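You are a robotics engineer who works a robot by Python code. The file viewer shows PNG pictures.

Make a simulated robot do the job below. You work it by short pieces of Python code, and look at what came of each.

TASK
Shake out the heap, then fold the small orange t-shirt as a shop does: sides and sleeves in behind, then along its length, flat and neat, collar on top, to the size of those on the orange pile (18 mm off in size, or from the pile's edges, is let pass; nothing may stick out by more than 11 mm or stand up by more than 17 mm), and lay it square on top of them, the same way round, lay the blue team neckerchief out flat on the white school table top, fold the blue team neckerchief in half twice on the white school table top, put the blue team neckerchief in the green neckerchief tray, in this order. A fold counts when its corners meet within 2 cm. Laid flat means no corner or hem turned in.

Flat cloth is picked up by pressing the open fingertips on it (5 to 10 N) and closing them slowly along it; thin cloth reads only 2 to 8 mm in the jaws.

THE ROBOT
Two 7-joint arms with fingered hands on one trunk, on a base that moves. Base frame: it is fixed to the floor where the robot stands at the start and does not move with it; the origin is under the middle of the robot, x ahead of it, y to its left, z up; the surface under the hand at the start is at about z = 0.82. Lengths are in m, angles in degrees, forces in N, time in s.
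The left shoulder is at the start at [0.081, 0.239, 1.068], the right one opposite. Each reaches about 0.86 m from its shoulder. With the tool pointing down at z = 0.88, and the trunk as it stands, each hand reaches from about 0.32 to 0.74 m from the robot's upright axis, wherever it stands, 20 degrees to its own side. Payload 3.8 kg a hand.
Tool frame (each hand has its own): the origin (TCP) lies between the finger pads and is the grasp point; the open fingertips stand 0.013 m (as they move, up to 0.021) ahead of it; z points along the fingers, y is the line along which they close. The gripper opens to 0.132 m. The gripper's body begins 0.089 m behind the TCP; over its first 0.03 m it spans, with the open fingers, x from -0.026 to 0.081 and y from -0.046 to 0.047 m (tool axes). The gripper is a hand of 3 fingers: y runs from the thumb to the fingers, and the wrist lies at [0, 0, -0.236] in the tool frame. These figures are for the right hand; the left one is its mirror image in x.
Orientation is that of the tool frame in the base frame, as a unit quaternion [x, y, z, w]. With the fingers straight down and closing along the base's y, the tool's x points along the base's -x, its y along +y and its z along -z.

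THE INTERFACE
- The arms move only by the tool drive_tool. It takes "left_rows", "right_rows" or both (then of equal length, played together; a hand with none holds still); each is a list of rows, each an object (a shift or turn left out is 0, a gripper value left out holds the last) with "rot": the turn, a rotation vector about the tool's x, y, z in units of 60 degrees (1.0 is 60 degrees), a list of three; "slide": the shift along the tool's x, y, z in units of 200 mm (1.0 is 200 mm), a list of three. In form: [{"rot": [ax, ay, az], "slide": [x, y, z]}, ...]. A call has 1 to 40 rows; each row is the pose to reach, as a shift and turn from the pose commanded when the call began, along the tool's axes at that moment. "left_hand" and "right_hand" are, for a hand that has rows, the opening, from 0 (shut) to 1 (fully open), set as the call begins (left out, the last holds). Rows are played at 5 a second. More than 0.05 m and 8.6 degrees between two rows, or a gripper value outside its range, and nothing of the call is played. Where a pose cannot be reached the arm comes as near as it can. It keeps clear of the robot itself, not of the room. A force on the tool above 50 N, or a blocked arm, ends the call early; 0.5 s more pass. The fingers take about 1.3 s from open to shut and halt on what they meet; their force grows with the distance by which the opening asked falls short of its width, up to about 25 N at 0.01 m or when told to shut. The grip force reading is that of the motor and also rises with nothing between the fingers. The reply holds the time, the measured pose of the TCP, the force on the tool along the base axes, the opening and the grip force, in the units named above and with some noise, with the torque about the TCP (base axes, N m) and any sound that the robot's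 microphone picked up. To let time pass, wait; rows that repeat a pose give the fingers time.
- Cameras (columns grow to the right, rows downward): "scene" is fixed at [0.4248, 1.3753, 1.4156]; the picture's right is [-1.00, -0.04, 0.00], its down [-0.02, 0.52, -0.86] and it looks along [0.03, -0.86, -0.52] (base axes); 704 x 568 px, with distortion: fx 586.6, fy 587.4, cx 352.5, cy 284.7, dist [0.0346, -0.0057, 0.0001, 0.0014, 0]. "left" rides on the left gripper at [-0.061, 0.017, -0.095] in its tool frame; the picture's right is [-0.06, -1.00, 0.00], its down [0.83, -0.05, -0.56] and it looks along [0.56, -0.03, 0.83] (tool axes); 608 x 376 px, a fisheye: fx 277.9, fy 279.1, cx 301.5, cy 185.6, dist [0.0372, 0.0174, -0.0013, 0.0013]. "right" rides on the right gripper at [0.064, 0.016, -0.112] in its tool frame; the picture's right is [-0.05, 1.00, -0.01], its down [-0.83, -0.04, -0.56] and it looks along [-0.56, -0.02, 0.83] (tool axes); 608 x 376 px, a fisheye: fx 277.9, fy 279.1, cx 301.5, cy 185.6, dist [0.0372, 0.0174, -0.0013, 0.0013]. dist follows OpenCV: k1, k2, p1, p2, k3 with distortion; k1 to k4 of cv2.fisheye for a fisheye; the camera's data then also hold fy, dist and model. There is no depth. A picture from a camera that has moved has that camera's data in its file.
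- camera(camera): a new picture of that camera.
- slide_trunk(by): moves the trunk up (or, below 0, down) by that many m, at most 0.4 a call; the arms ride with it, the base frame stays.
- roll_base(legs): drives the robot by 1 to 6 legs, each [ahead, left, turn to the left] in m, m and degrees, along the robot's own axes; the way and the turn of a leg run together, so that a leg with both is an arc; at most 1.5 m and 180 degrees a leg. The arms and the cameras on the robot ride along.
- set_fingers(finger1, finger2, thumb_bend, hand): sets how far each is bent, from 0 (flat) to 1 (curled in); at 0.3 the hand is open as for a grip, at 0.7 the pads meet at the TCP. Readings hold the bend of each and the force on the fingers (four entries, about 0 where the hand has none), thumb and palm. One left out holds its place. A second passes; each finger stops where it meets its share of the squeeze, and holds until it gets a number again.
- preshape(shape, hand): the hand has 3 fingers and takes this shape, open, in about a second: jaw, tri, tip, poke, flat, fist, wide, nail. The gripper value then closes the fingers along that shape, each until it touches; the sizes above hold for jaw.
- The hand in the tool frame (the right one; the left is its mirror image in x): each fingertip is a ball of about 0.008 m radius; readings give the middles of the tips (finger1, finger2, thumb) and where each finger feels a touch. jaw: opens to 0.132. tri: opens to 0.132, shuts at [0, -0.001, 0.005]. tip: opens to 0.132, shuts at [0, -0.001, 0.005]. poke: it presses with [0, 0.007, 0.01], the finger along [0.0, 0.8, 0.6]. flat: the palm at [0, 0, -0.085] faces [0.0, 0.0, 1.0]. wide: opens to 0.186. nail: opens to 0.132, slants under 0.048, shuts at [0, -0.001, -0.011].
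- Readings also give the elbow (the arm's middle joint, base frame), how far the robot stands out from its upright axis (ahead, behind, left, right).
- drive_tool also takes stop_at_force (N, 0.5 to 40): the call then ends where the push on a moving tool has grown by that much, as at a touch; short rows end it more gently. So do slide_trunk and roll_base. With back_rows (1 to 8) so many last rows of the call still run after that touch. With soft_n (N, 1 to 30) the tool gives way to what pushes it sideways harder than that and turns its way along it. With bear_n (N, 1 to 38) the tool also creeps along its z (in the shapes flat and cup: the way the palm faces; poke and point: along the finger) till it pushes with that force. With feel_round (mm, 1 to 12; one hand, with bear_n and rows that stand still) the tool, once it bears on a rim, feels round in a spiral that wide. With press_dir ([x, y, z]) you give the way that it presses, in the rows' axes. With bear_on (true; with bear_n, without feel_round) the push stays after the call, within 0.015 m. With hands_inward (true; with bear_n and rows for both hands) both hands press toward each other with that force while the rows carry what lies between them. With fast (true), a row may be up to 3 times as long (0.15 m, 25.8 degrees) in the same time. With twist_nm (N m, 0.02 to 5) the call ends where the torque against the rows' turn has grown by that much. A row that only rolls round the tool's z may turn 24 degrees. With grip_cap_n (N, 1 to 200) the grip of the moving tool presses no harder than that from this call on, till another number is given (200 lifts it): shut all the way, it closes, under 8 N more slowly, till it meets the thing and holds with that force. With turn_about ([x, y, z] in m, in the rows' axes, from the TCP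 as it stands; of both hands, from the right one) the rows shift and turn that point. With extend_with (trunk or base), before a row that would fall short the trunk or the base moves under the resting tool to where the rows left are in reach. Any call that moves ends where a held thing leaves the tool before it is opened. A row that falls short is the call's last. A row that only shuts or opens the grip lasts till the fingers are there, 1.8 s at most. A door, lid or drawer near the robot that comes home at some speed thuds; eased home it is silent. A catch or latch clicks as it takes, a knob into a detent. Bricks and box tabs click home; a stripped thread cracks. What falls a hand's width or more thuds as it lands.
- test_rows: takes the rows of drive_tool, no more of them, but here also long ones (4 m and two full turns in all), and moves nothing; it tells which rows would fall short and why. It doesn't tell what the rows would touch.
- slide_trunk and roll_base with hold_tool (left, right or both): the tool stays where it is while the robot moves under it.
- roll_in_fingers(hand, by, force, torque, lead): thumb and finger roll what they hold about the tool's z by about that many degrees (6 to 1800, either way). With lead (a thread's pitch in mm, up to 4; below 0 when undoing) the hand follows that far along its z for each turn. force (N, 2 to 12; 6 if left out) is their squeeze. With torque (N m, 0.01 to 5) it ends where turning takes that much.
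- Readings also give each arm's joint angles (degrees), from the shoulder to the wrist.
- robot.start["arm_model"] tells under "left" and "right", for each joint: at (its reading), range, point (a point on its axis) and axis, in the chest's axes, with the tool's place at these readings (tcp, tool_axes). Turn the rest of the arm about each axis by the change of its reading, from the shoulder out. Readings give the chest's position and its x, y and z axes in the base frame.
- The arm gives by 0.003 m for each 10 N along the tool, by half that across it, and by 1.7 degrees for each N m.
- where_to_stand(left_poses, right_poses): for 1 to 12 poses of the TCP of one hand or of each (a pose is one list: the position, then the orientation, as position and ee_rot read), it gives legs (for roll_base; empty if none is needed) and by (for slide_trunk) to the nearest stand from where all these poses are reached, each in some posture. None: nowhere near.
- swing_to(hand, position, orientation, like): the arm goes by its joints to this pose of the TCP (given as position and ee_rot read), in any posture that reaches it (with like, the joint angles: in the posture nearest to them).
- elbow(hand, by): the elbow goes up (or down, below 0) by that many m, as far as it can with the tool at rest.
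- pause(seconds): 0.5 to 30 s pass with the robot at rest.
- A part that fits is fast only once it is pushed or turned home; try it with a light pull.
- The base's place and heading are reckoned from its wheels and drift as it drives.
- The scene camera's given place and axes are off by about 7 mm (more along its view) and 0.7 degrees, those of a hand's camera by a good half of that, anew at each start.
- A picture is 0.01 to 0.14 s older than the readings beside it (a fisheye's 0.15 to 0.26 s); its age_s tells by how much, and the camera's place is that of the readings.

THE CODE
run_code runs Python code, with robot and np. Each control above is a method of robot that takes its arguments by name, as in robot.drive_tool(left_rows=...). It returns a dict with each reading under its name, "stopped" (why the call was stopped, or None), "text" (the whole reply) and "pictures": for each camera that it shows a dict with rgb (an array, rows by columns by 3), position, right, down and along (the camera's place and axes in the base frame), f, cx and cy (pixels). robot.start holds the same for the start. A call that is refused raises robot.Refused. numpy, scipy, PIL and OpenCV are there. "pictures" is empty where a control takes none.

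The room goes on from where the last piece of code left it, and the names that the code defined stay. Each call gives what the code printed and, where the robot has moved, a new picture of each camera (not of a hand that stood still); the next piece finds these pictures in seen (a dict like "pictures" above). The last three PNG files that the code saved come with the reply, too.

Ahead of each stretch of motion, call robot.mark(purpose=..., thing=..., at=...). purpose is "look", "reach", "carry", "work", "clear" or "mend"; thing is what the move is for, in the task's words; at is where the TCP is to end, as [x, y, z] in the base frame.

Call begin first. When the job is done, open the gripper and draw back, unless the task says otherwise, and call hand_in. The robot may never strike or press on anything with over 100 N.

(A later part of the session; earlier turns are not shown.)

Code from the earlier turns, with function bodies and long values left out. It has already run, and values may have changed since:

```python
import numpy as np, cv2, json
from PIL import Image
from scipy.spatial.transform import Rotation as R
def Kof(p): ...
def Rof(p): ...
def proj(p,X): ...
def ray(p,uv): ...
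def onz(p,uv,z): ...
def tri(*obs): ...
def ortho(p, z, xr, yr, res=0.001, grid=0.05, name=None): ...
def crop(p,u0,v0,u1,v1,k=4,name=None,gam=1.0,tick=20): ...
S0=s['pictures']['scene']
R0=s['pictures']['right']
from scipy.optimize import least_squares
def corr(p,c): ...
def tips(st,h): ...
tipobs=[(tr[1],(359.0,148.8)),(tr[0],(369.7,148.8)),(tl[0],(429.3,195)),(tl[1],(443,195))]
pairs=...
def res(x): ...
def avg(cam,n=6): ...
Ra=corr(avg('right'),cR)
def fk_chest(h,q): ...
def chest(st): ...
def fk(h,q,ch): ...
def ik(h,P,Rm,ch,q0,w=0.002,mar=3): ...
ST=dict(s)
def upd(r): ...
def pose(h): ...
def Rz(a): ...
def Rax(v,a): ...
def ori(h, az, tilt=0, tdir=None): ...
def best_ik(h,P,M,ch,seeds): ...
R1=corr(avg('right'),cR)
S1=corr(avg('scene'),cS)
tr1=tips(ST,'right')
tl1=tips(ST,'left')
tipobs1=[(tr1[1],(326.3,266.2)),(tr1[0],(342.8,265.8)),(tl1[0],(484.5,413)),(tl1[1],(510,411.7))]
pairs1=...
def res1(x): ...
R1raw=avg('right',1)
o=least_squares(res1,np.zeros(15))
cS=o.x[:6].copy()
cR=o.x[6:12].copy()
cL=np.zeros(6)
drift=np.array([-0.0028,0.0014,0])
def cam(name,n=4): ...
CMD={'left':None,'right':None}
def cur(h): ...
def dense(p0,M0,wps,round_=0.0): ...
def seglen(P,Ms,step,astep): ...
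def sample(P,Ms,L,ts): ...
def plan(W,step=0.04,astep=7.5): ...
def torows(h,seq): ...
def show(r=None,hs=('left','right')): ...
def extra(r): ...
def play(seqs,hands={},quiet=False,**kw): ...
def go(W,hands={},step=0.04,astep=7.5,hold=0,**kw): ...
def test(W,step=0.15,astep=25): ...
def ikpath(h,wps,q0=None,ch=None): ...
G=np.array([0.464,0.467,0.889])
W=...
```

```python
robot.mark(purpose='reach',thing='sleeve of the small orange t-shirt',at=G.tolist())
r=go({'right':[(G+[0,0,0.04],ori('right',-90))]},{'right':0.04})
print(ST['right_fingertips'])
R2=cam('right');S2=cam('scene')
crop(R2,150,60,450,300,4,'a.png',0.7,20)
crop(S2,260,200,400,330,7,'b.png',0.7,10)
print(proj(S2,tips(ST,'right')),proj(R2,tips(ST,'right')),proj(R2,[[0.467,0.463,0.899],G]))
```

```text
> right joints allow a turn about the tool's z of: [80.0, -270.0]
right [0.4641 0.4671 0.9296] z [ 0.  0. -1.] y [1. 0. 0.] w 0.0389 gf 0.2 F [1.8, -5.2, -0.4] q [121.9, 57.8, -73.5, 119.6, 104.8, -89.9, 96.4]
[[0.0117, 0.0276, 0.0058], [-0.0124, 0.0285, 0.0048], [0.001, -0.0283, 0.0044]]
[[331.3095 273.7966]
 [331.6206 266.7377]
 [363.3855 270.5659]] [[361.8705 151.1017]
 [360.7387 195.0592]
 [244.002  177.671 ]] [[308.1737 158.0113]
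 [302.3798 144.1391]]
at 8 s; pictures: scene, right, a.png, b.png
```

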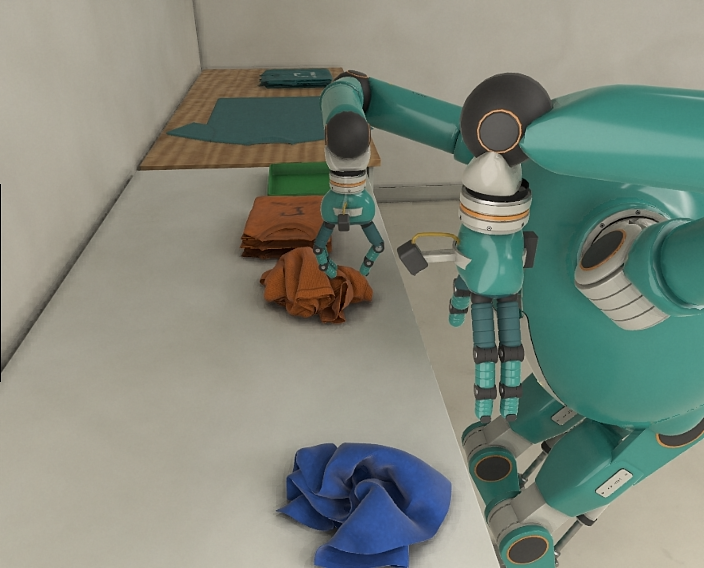

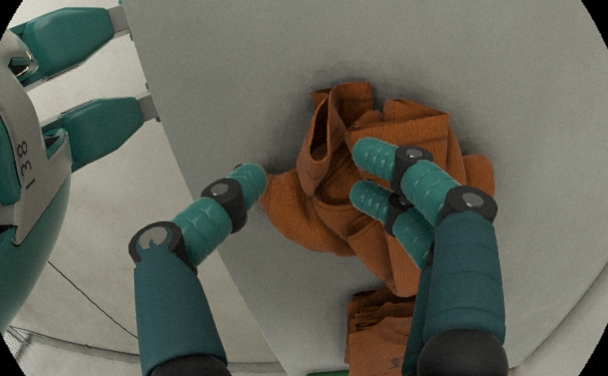

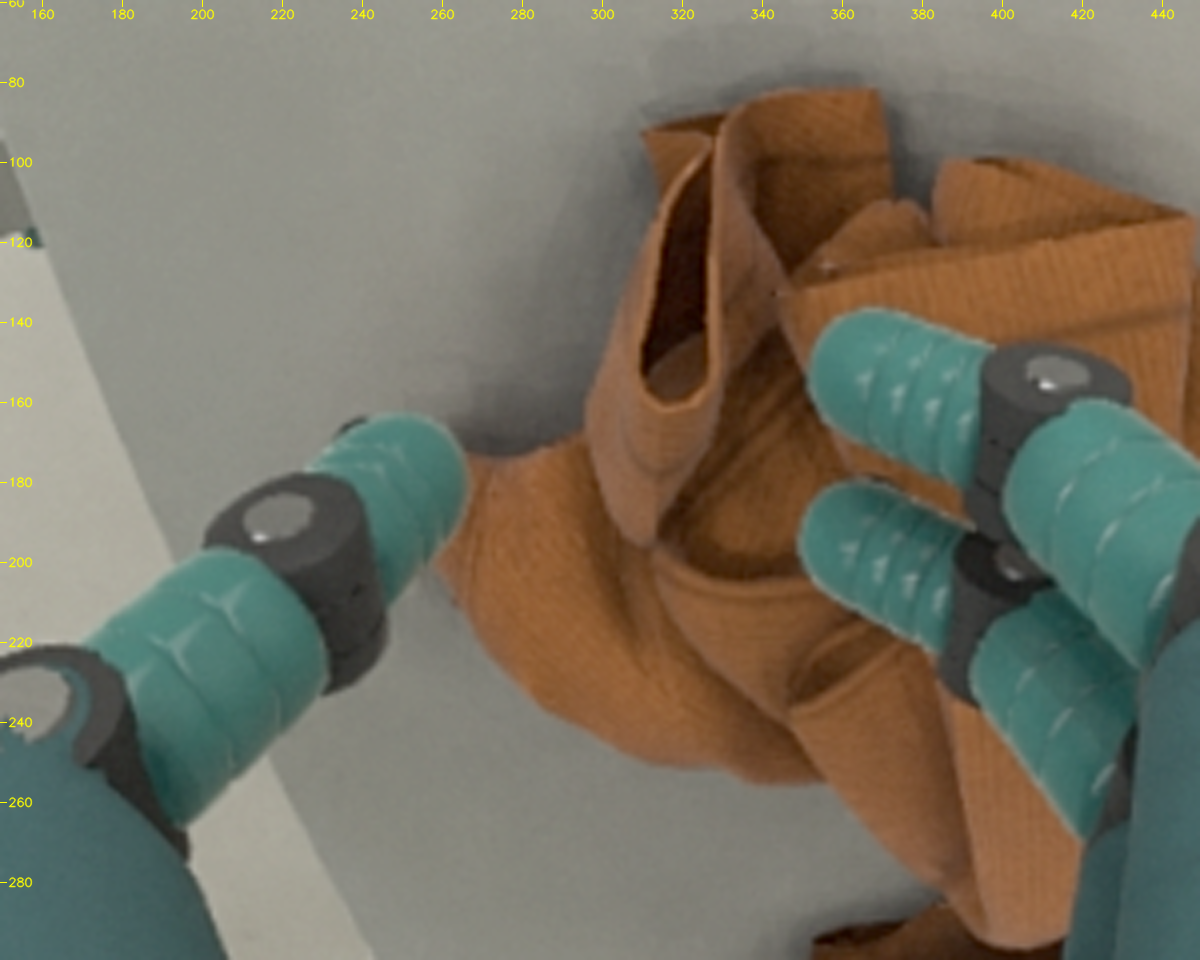

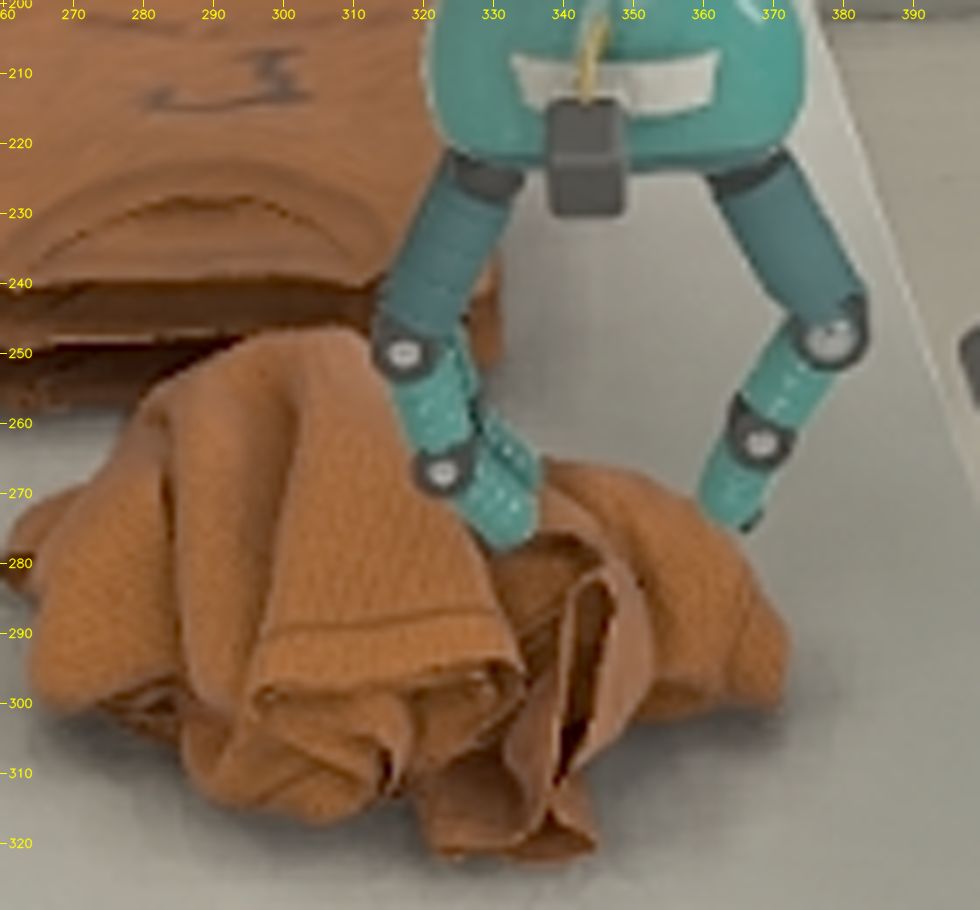

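```python
R1c=corr(R1raw,cR)
print(tri((R2,(318,161)),(R1c,(168,80))),tri((R2,(312,195)),(R1c,(143,73))),tri((R2,(345,132)),(R1c,(185,90))))
G=np.array([0.468,0.462,0.886])
robot.mark(purpose='reach',thing='sleeve of the small orange t-shirt',at=G.tolist())
r=go({'right':[(G,ori('right',-90))]},step=0.02)
r=play({'right':[cur('right')]*3},{'right':0.0})
print(ST['right_fingertips'],ST['right_finger forces'])
```

```text
(array([0.4725, 0.4574, 0.8908]), [0.001, 0.001]) (array([0.4684, 0.4181, 0.8706]), [0.001, 0.001]) (array([0.4967, 0.4529, 0.838 ]), [0.0008, 0.0008])
  > right joints allow a turn about the tool's z of: [80.0, -270.0]
right [0.4684 0.4625 0.8859] z [-0. -0. -1.] y [ 1.  0. -0.] w 0.0389 gf 0.0 F [2.0, -5.5, -0.7] q [117.1, 57.6, -76.0, 120.9, 99.0, -86.9, 96.2]
  > right joints allow a turn about the tool's z of: [80.0, -270.0]
right [0.4683 0.4625 0.8863] z [-0. -0. -1.] y [ 1.  0. -0.] w 0.0 gf 21.6 F [1.8, -5.6, -0.7] q [117.1, 57.6, -75.9, 120.9, 99.0, -86.9, 96.2]
[[0.0117, 0.0037, 0.0073], [-0.0115, 0.0045, 0.0068], [-0.0005, -0.0077, 0.0057]] [0.1, 0.1, 0.0, 0.0, 0.0, 0.1]
at 11 s; pictures: scene, right
```

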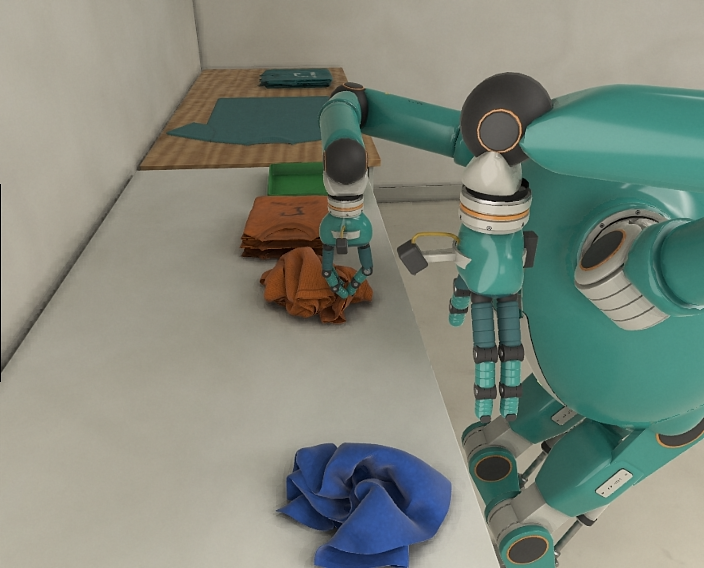

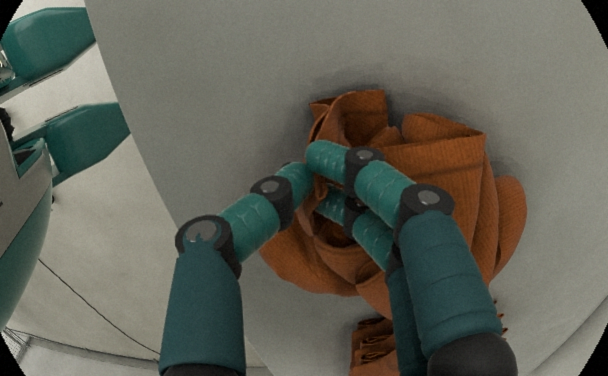

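```python
R2=cam('right');S2=cam('scene')
crop(R2,250,80,420,260,6,'a.png',0.6,20)
crop(S2,300,250,390,330,10,'b.png',0.7,10)
```

```text
at 11 s; pictures: a.png, b.png
```

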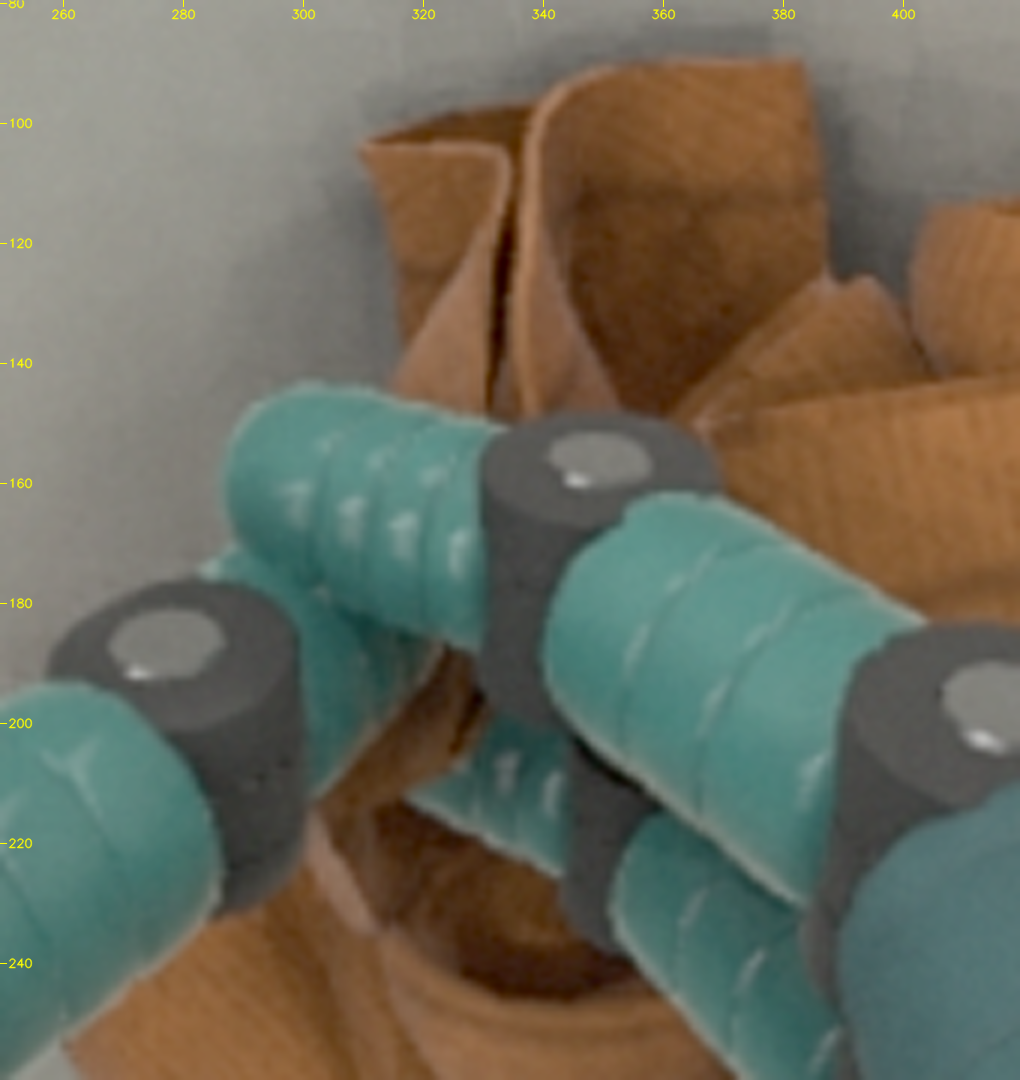

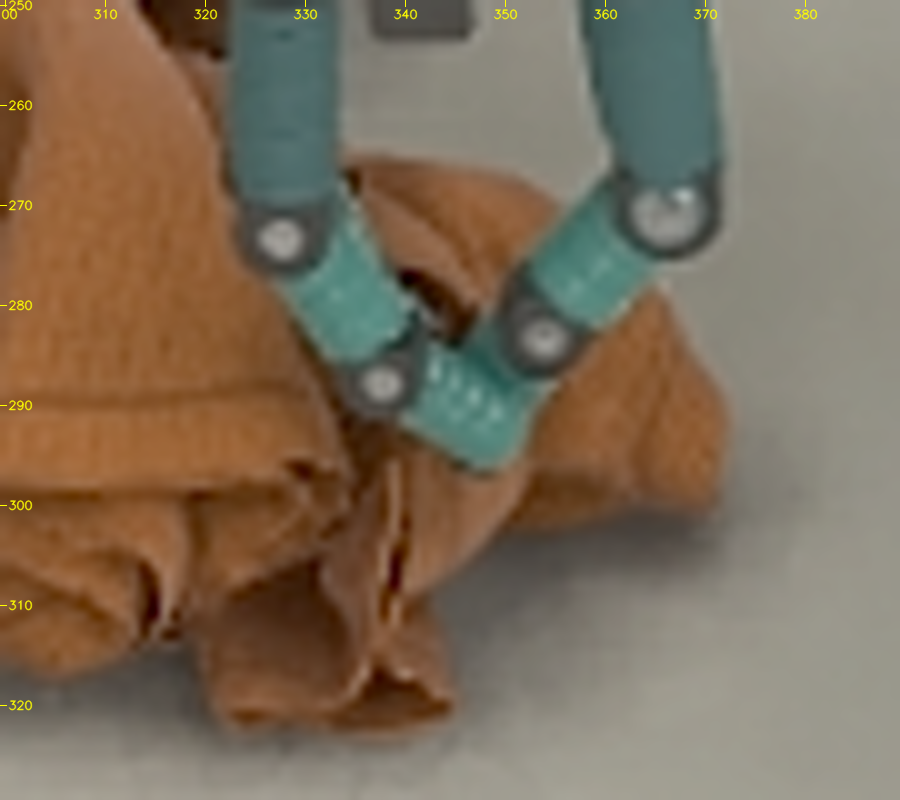

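```python
robot.mark(purpose='work',thing='lift the heap to shake it out',at=[0.53,0.52,1.46])
r=go({'right':[([0.475,0.475,0.98],ori('right',-90)),([0.49,0.49,1.12],ori('right',-90,20,90))]},step=0.035)
```

```text
> right joints allow a turn about the tool's z of: [90.0, -260.0]
right [0.4902 0.4904 1.1205] z [-0.    0.34 -0.94] y [1. 0. 0.] w 0.0 gf 24.5 F [2.3, -5.2, -1.2] q [131.3, 64.0, -58.3, 102.9, 120.8, -92.9, 85.1]
at 13 s; pictures: scene, right
```

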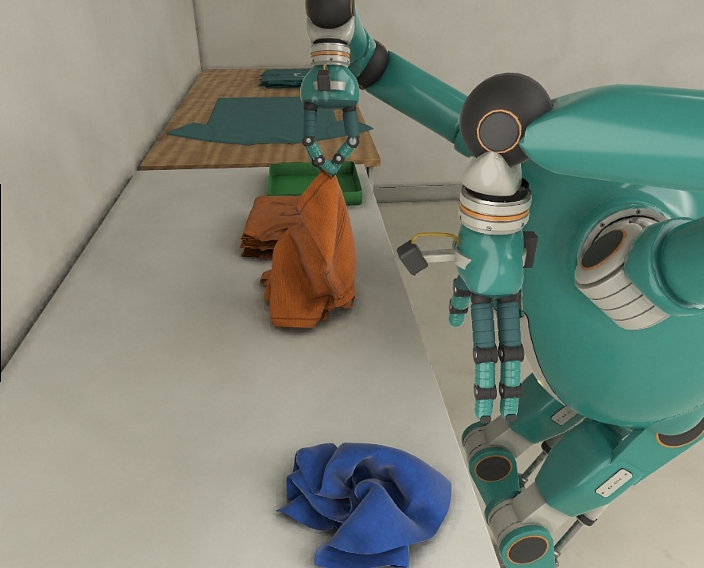

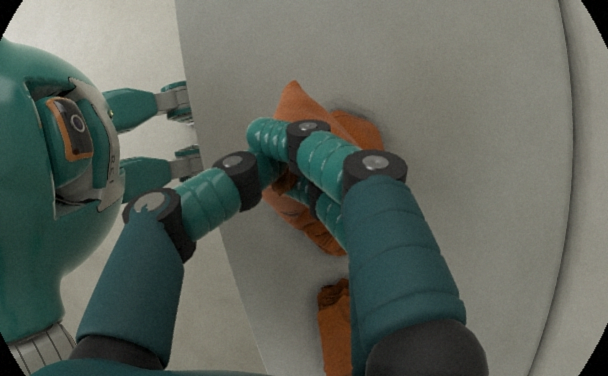

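```python
r=go({'right':[([0.53,0.52,1.47],ori('right',-90,65,90))]},step=0.035)
S2=cam('scene')
crop(S2,200,0,440,360,3,'a.png',0.7,20)
```

```text
> right joints allow a turn about the tool's z of: [110.0, -240.0]
right [0.5297 0.5213 1.47  ] z [-0.    0.91 -0.42] y [1. 0. 0.] w 0.0 gf 25.0 F [3.3, -4.3, -0.9] q [153.6, 50.2, -44.8, 42.4, 126.8, -93.4, 69.0]
at 18 s; pictures: scene, right, a.png
```

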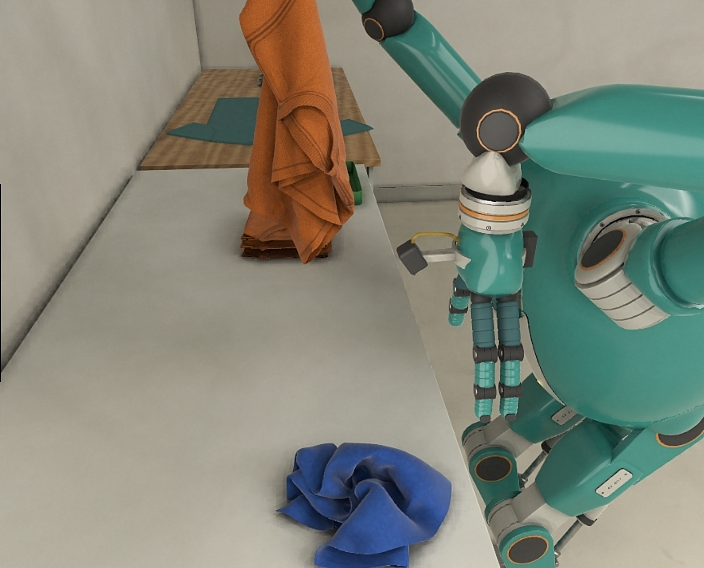

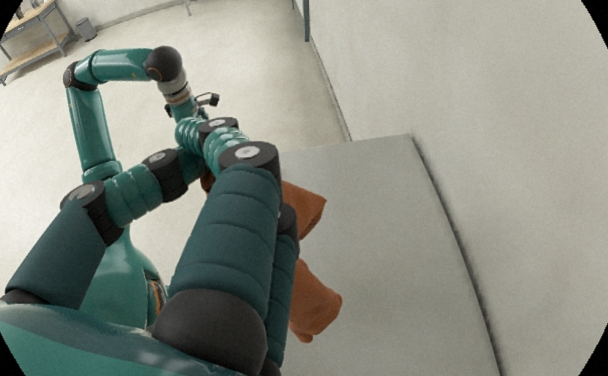

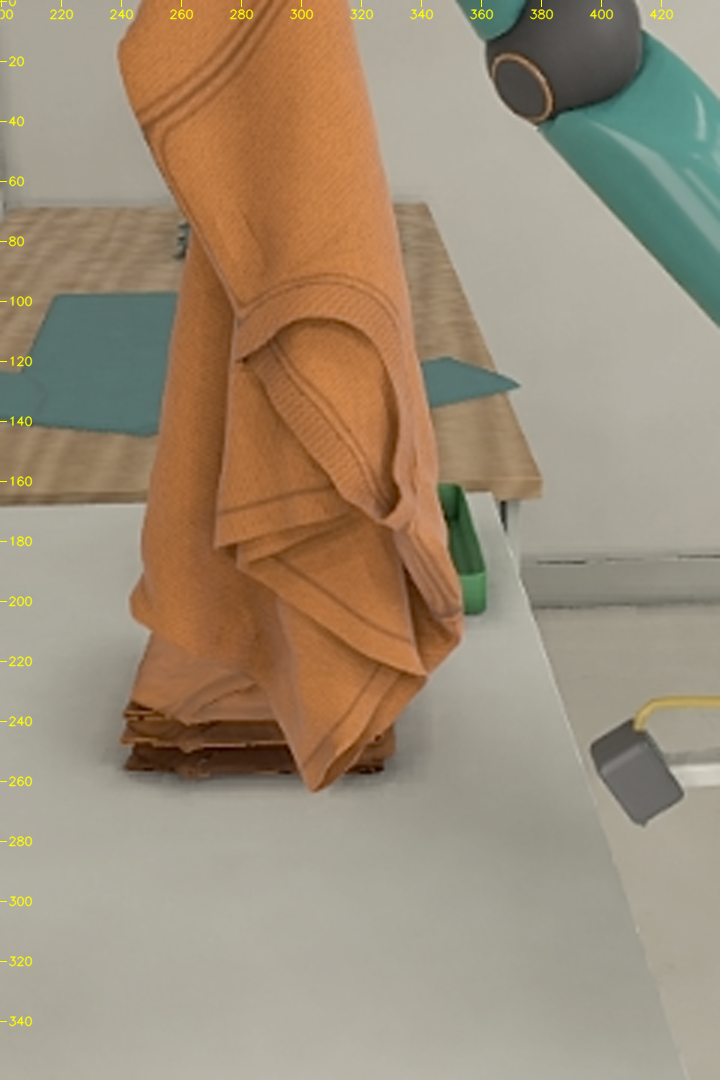

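```python
S2=cam('scene',6)
crop(S2,225,80,370,275,6,'a.png',0.75,10)
def ony(p,uv,y):
    r=ray(p,uv); t=(y-p['position'][1])/r[:,1]; return p['position']+r*t[:,None]
print(ony(S2,[(305,263),(341,225),(272,181),(243,203),(354,210),(280,118),(332,174),(248,42),(240,15)],0.52))
```

```text
[[0.5319 0.52   0.9664]
 [0.4716 0.52   1.0355]
 [0.5766 0.52   1.1076]
 [0.6247 0.52   1.0711]
 [0.4509 0.52   1.0613]
 [0.5581 0.52   1.203 ]
 [0.4843 0.52   1.1196]
 [0.5951 0.52   1.3044]
 [0.6026 0.52   1.3374]]
at 21 s; pictures: a.png
```

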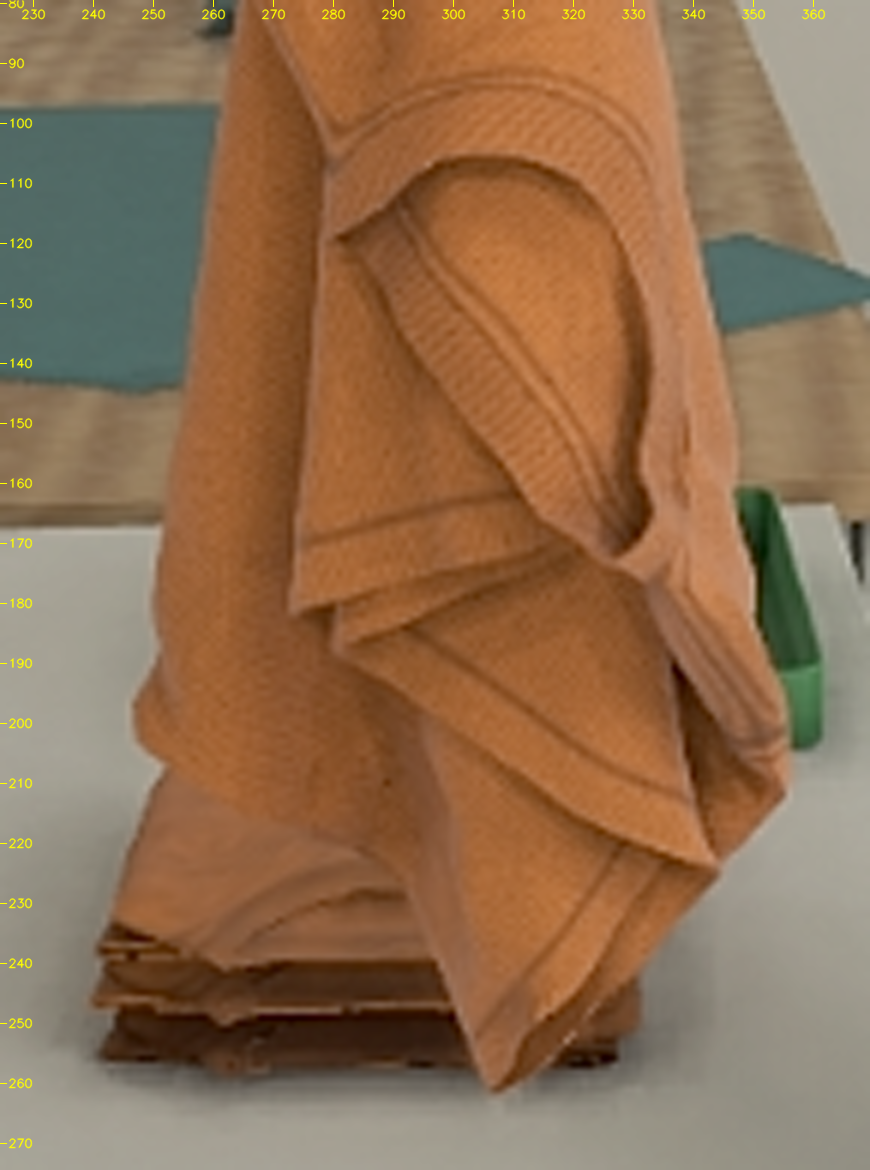

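```python
ch=chest(ST)
for az,tilt in[(-90,105),(90,105)]:
    for q0 in([60,50,-40,90,30,-90,80.],[60,50,-40,90,30,-90,-80.],[90,70,-60,80,0,-90,0.]):
        M=ori('left',az,tilt,-85)
        q,e,a=ik('left',np.array([0.52,0.74,1.06]),M,ch,np.array(q0));print(az,q.round(0),round(e,3),round(a,1),fk('left',q,ch)[2][3])
print(ori('left',-90,105,-85))
```

```text
-90 [ 48.  58.  -7.  92. 161. -70. 169.] 0.028 16.1 [0.2176 0.996  0.9072]
-90 [  59.   22.   34.   95.  118.  -98. -138.] 0.0 0.0 [0.2907 0.8443 0.8245]
-90 [ 61.  82. -39.  95.  13.  68. -18.] 0.0 0.0 [0.2122 1.0412 1.0316]
90 [ 58.  23.  32.  95. 119. -96.  41.] 0.0 0.0 [0.2857 0.853  0.8246]
90 [ 49.  47.   9.  94. 144. -76.  23.] 0.0 0.0 [0.2313 0.96   0.8681]
90 [  97.   90.  -88.   96. -149.  -74.  -35.] 0.0 0.0 [0.2317 1.0339 1.1126]
[[-0.1093 -0.9904  0.0842]
 [ 0.2493 -0.1093 -0.9623]
 [ 0.9623 -0.0842  0.2588]]
at 21 s; pictures: none, as the robot has not moved
```

```python
ML=ori('left',-90,100)
W={'left':[([0.54,0.76,1.07],ML)]}
q=plan(W,0.15,25)['left'];ikpath('left',q);t=test(W)
if 'every row' in t['text']:
    robot.mark(purpose='reach',thing='hem corner of the small orange t-shirt',at=[0.55,0.56,1.11])
    r=go(W,{'left':0.07})
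    L2=cam('left');S2=cam('scene')
    crop(L2,130,0,480,376,3,'a.png',0.7,20)
    crop(S2,225,80,370,275,6,'b.png',0.75,10)
```

```text
[0.363 0.872 1.065] [ 32. 138.  -3. 102. -26.  94. -63.] 0.0 0.0
[0.407 0.844 1.066] [  3. 142.   8.  84.  -4. 100. -63.] 0.0 0.0
[0.451 0.816 1.068] [-19. 144.  19.  71.  16. 107. -54.] 0.0 0.0
[0.496 0.788 1.069] [-36. 144.  30.  67.  33. 105. -41.] 0.0 0.0
[0.54 0.76 1.07] [-46. 144.  37.  72.  50.  97. -33.] 0.0 0.0
every row is in reach
left fingertips at the last pose, as now bent (base frame): [[0.466, 0.752, 1.059], [0.466, 0.757, 1.083], [0.615, 0.755, 1.071]]
  > left joints allow a turn about the tool's z of: [150.0, -200.0]
left [0.5399 0.7601 1.0698] z [-0.   -0.98  0.17] y [-1.  0. -0.] w 0.0699 gf 0.2 F [-0.7, 0.0, -0.7] q [-50.7, 141.3, 46.9, 72.0, 45.0, 94.4, -30.3]
at 25 s; pictures: scene, left, a.png, b.png
```

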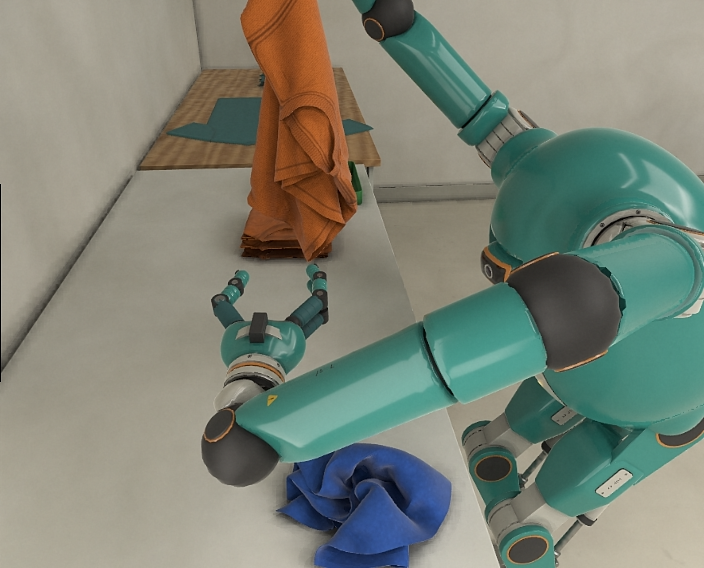

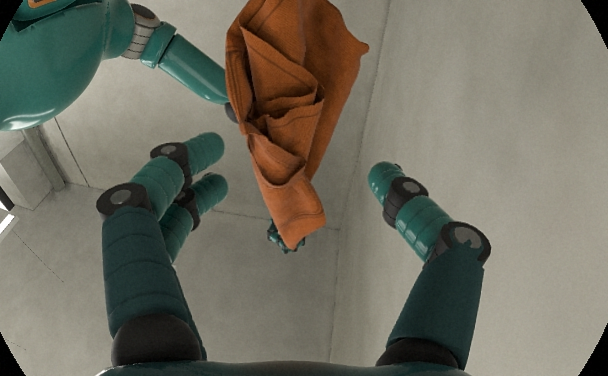

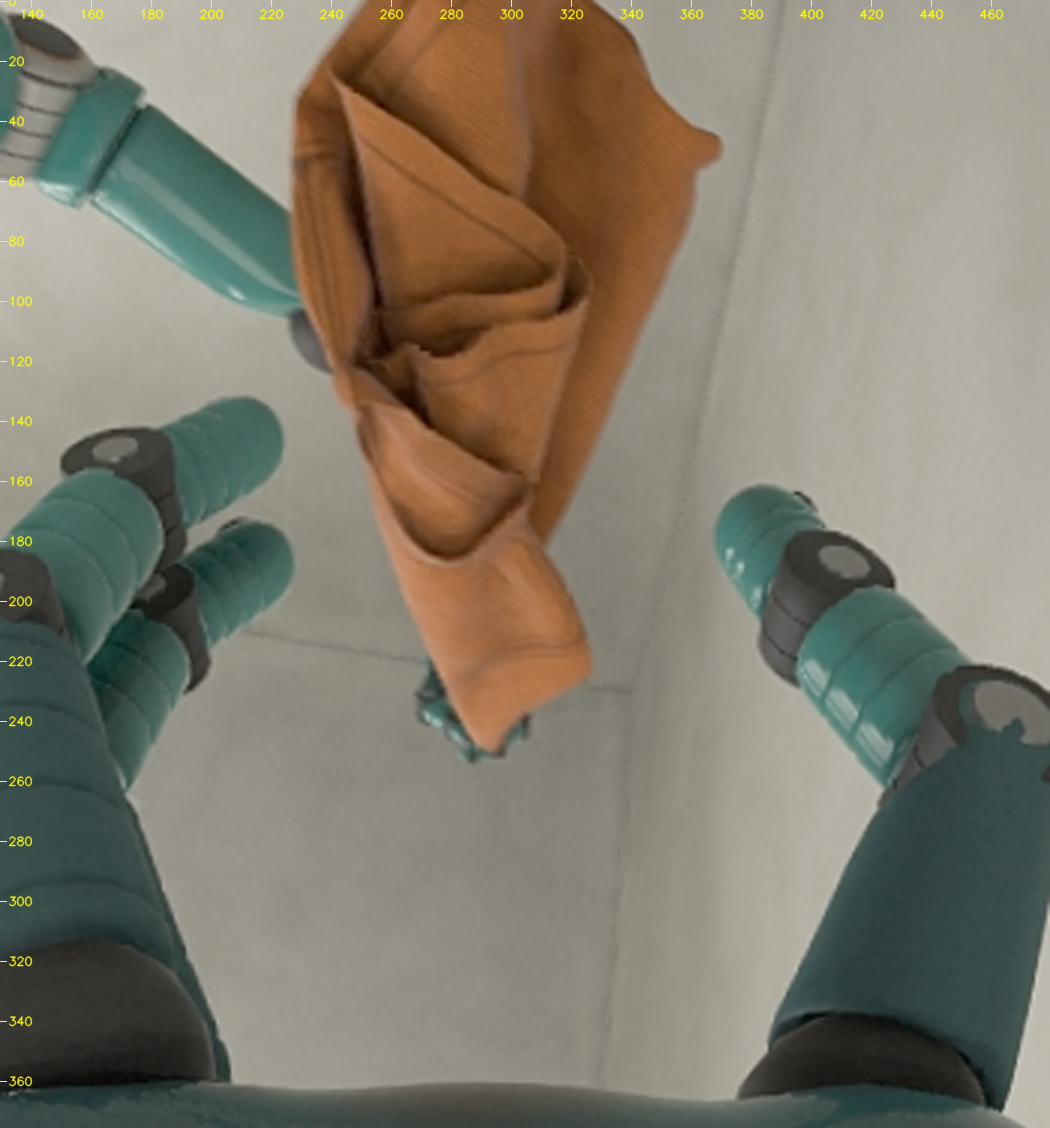

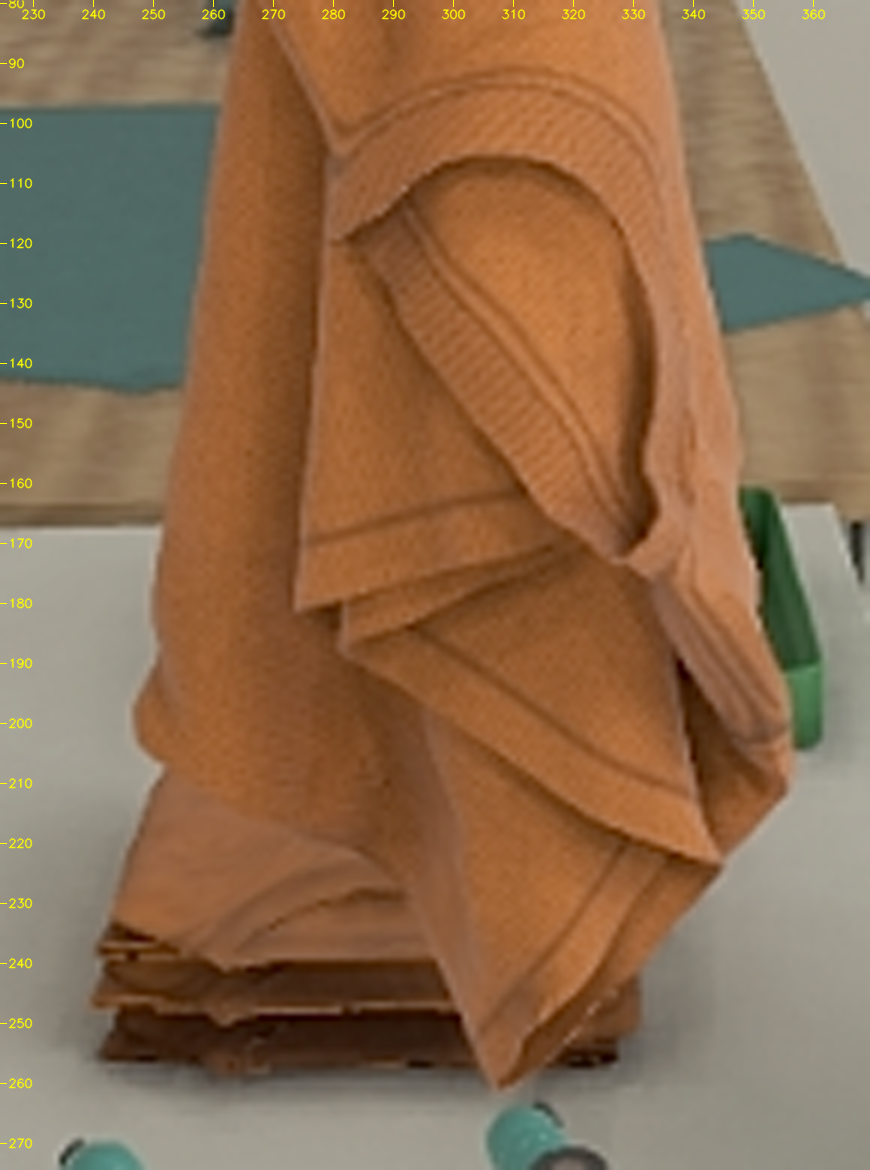

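```python
L2=cam('left',8)
im=crop(L2,215,0,380,190,6,None,0.6,10)
g=cv2.GaussianBlur(im,(0,0),12);im=cv2.addWeighted(im,1.8,g,-0.8,0)
Image.fromarray(im[::-1,::-1]).save('b.png');Image.fromarray(im).save('a.png')
for a,b in [((343.5,224),(241,26)),((280,187),(316,82)),((274,181),(325,91)),((274,181),(320,103)),((247,199),(369,48)),((279,119),(305,158)),((330,175),(245,122)),((355,211),(228,33))]:
    print(a,b,tri((S2,a),(L2,b)))
```

```text
(343.5, 224) (241, 26) (array([0.4717, 0.5324, 1.045 ]), [0.0052, 0.0052])
(280, 187) (316, 82) (array([0.5632, 0.5448, 1.1076]), [0.0023, 0.0023])
(274, 181) (325, 91) (array([0.573 , 0.5466, 1.1175]), [0.004, 0.004])
(274, 181) (320, 103) (array([0.5682, 0.566 , 1.1246]), [0.0026, 0.0026])
(247, 199) (369, 48) (array([0.6264, 0.5042, 1.0708]), [0.005, 0.005])
(279, 119) (305, 158) (array([0.5565, 0.5584, 1.2116]), [0.0027, 0.0027])
(330, 175) (245, 122) (array([0.4847, 0.5864, 1.1421]), [0.0021, 0.0021])
(355, 211) (228, 33) (array([0.4527, 0.5124, 1.058 ]), [0.0036, 0.0036])
at 25 s; pictures: b.png, a.png
```

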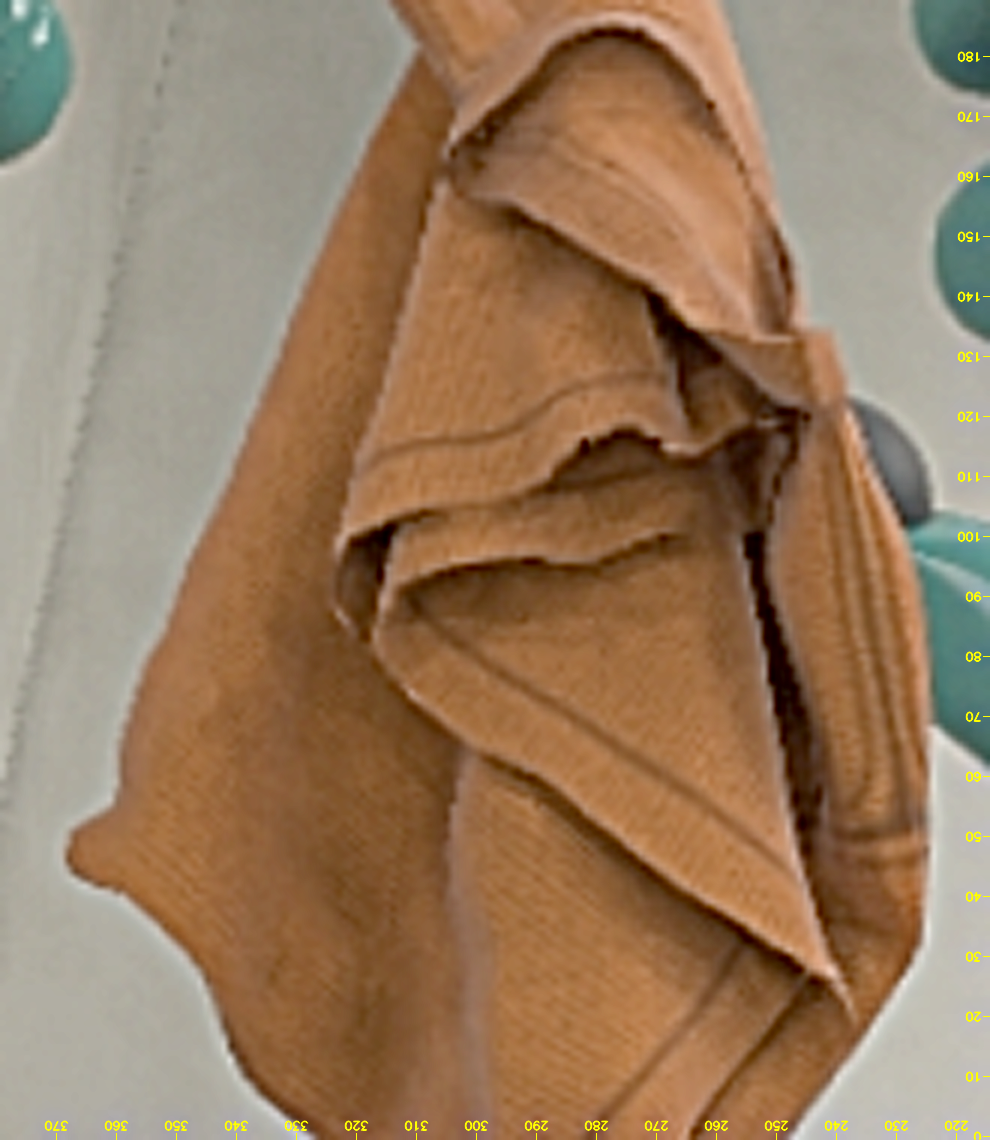

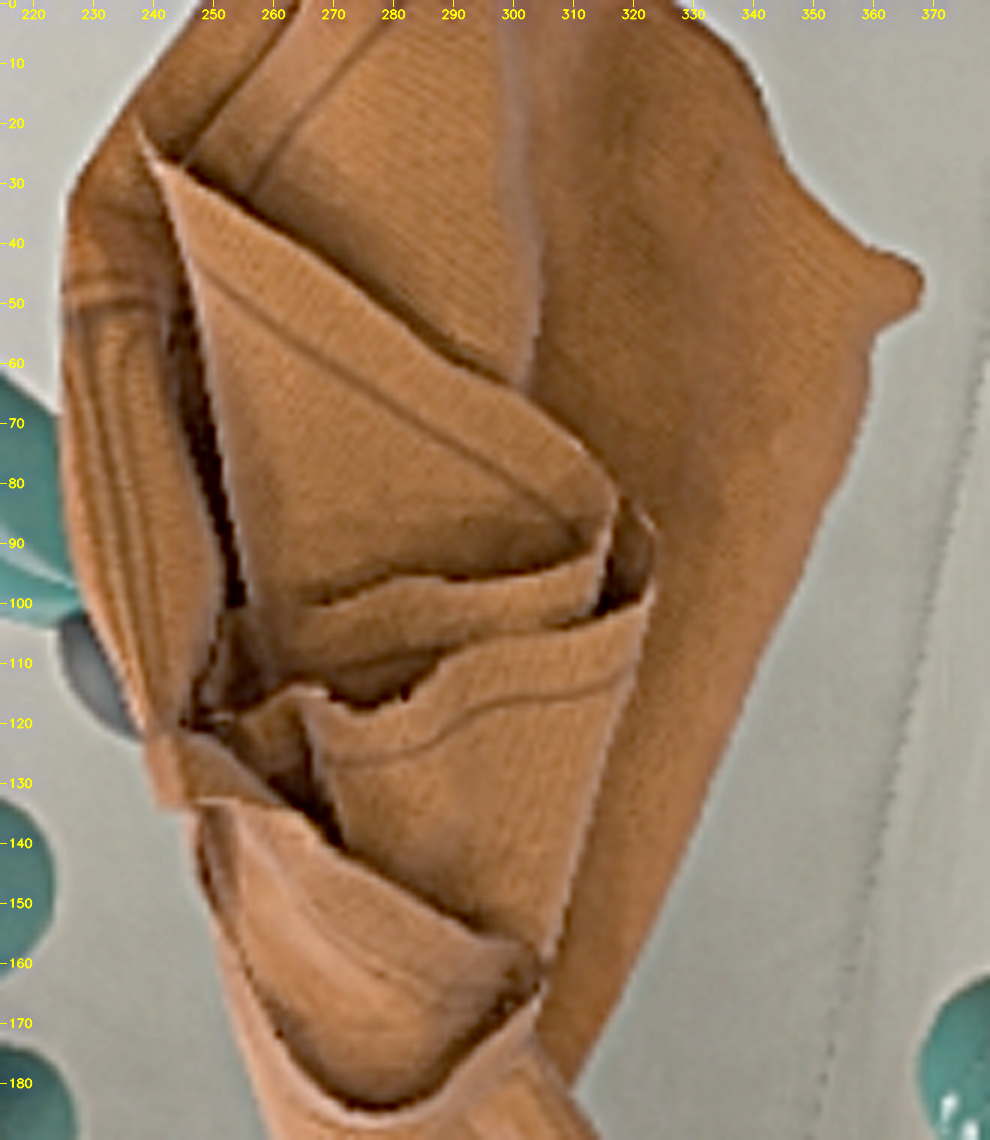

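```python
crop(L2,240,140,350,270,7,'a.png',0.7,10)
crop(S2,225,0,345,130,7,'b.png',0.75,10)
for a,b in [((248,42),(322,214)),((240,15),(326,225)),((280,103),(304,170))]:
    print(a,b,tri((S2,a),(L2,b)))
print(proj(L2,[pose('right')[0]]))
MR=ori('right',-10,50,90)
W={'right':[([0.53,0.52,1.39],MR)]}
q=plan(W,0.15,25)['right'];ikpath('right',q);t=test(W)
```

```text
(248, 42) (322, 214) (array([0.589 , 0.5702, 1.3112]), [0.0037, 0.0037])
(240, 15) (326, 225) (array([0.598 , 0.5672, 1.3419]), [0.005, 0.005])
(280, 103) (304, 170) (array([0.5551, 0.5578, 1.2331]), [0.0041, 0.0041])
[[282.8219 243.6977]]
[0.53 0.52 1.45] [152.  49. -43.  42. 126. -97.  49.] 0.0 0.0
[0.53 0.52 1.43] [ 151.   49.  -42.   43.  124. -100.   29.] 0.0 0.0
[0.53 0.52 1.41] [ 149.   49.  -41.   47.  121. -102.   11.] 0.0 0.0
[0.53 0.52 1.39] [ 147.   50.  -40.   53.  119. -102.   -7.] 0.0 0.0
every row is in reach
right fingertips at the last pose, as now bent (base frame): [[0.517, 0.522, 1.387], [0.542, 0.528, 1.387], [0.529, 0.522, 1.385]]
at 25 s; pictures: scene, a.png, b.png
```

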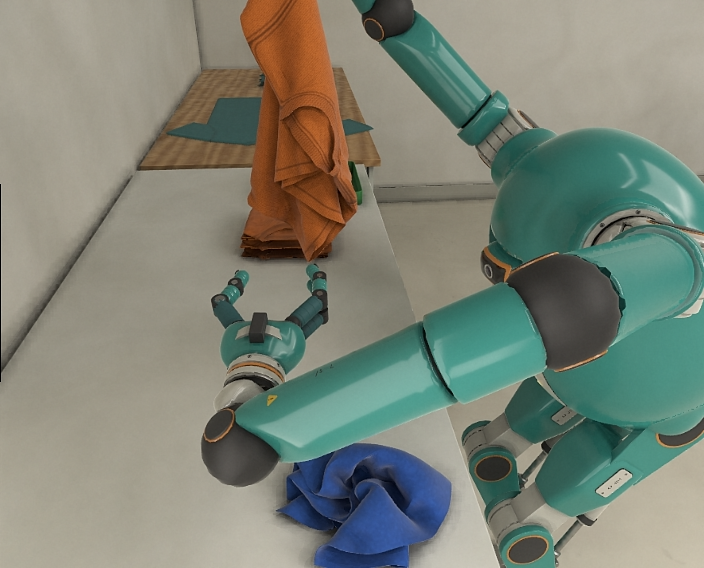

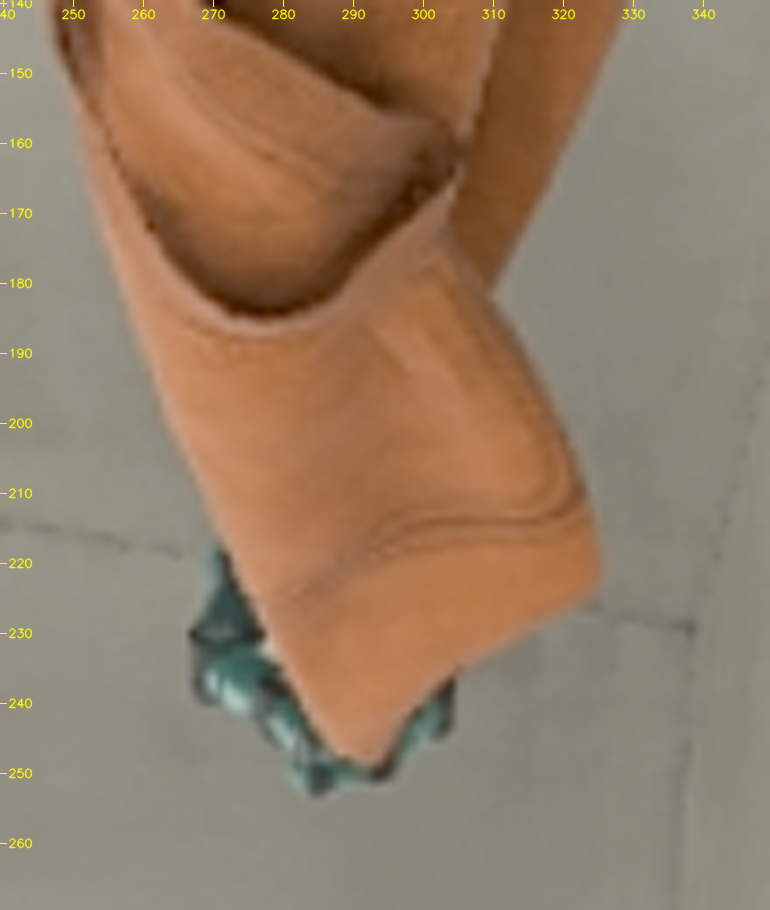

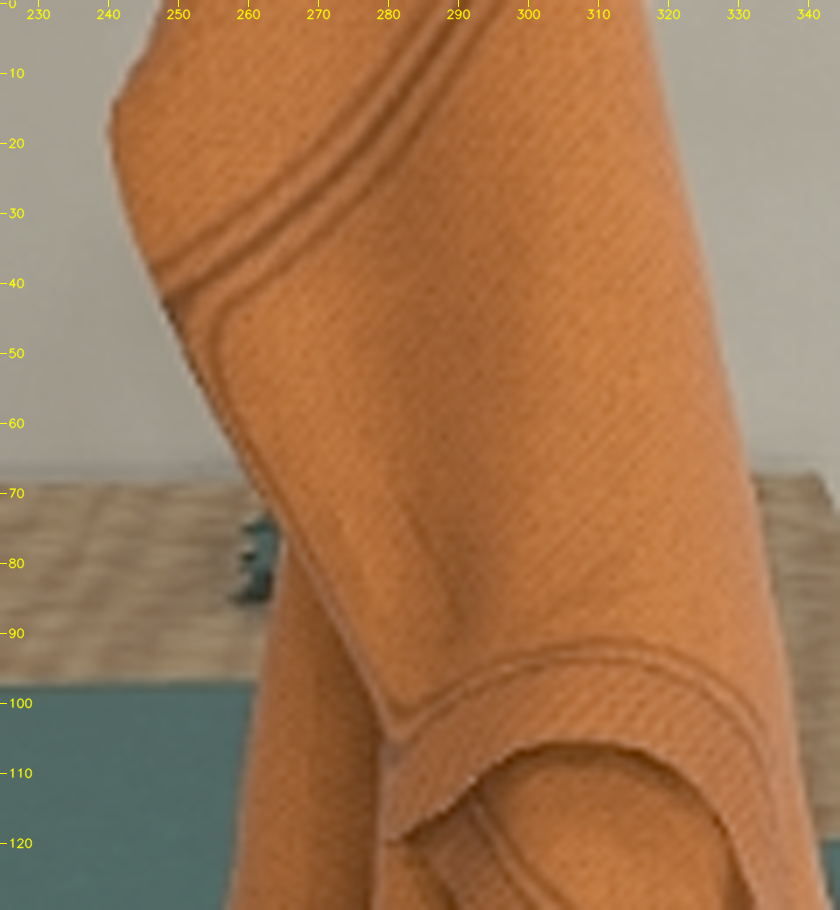

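```python
robot.mark(purpose='reach',thing='left shoulder of the small orange t-shirt',at=[0.53,0.58,1.22])
MR=ori('right',-25,52,90)
r=go({'right':[([0.53,0.51,1.39],MR)],'left':[([0.535,0.70,1.20],ori('left',-90,95))]},step=0.02,astep=5)
def look(sc=(200,0,420,330),k=3,hand='left',hc=(130,0,480,376),n=4):
    global S2,H2
    S2=cam('scene',n);crop(S2,*sc,k,'a.png',0.75,20)
    if hand: H2=cam(hand,n);crop(H2,*hc,3,'b.png',0.7,20)
look()
```

```text
> left joints allow a turn about the tool's z of: [170.0, -190.0]
  > right joints allow a turn about the tool's z of: [170.0, -180.0]
right [0.53   0.5115 1.3904] z [-0.    0.79 -0.61] y [0.42 0.56 0.72] w 0.0 gf 25.1 F [1.8, -2.8, -1.6] q [145.5, 52.0, -39.5, 56.0, 120.4, -100.3, 8.8]
left [0.535  0.7    1.1999] z [ 0.   -1.    0.09] y [-1. -0.  0.] w 0.0699 gf 0.0 F [-0.1, -0.3, -0.6] q [-28.2, 137.6, 47.7, 80.7, 41.2, 79.9, -13.0]
at 29 s; pictures: scene, right, left, a.png, b.png
```

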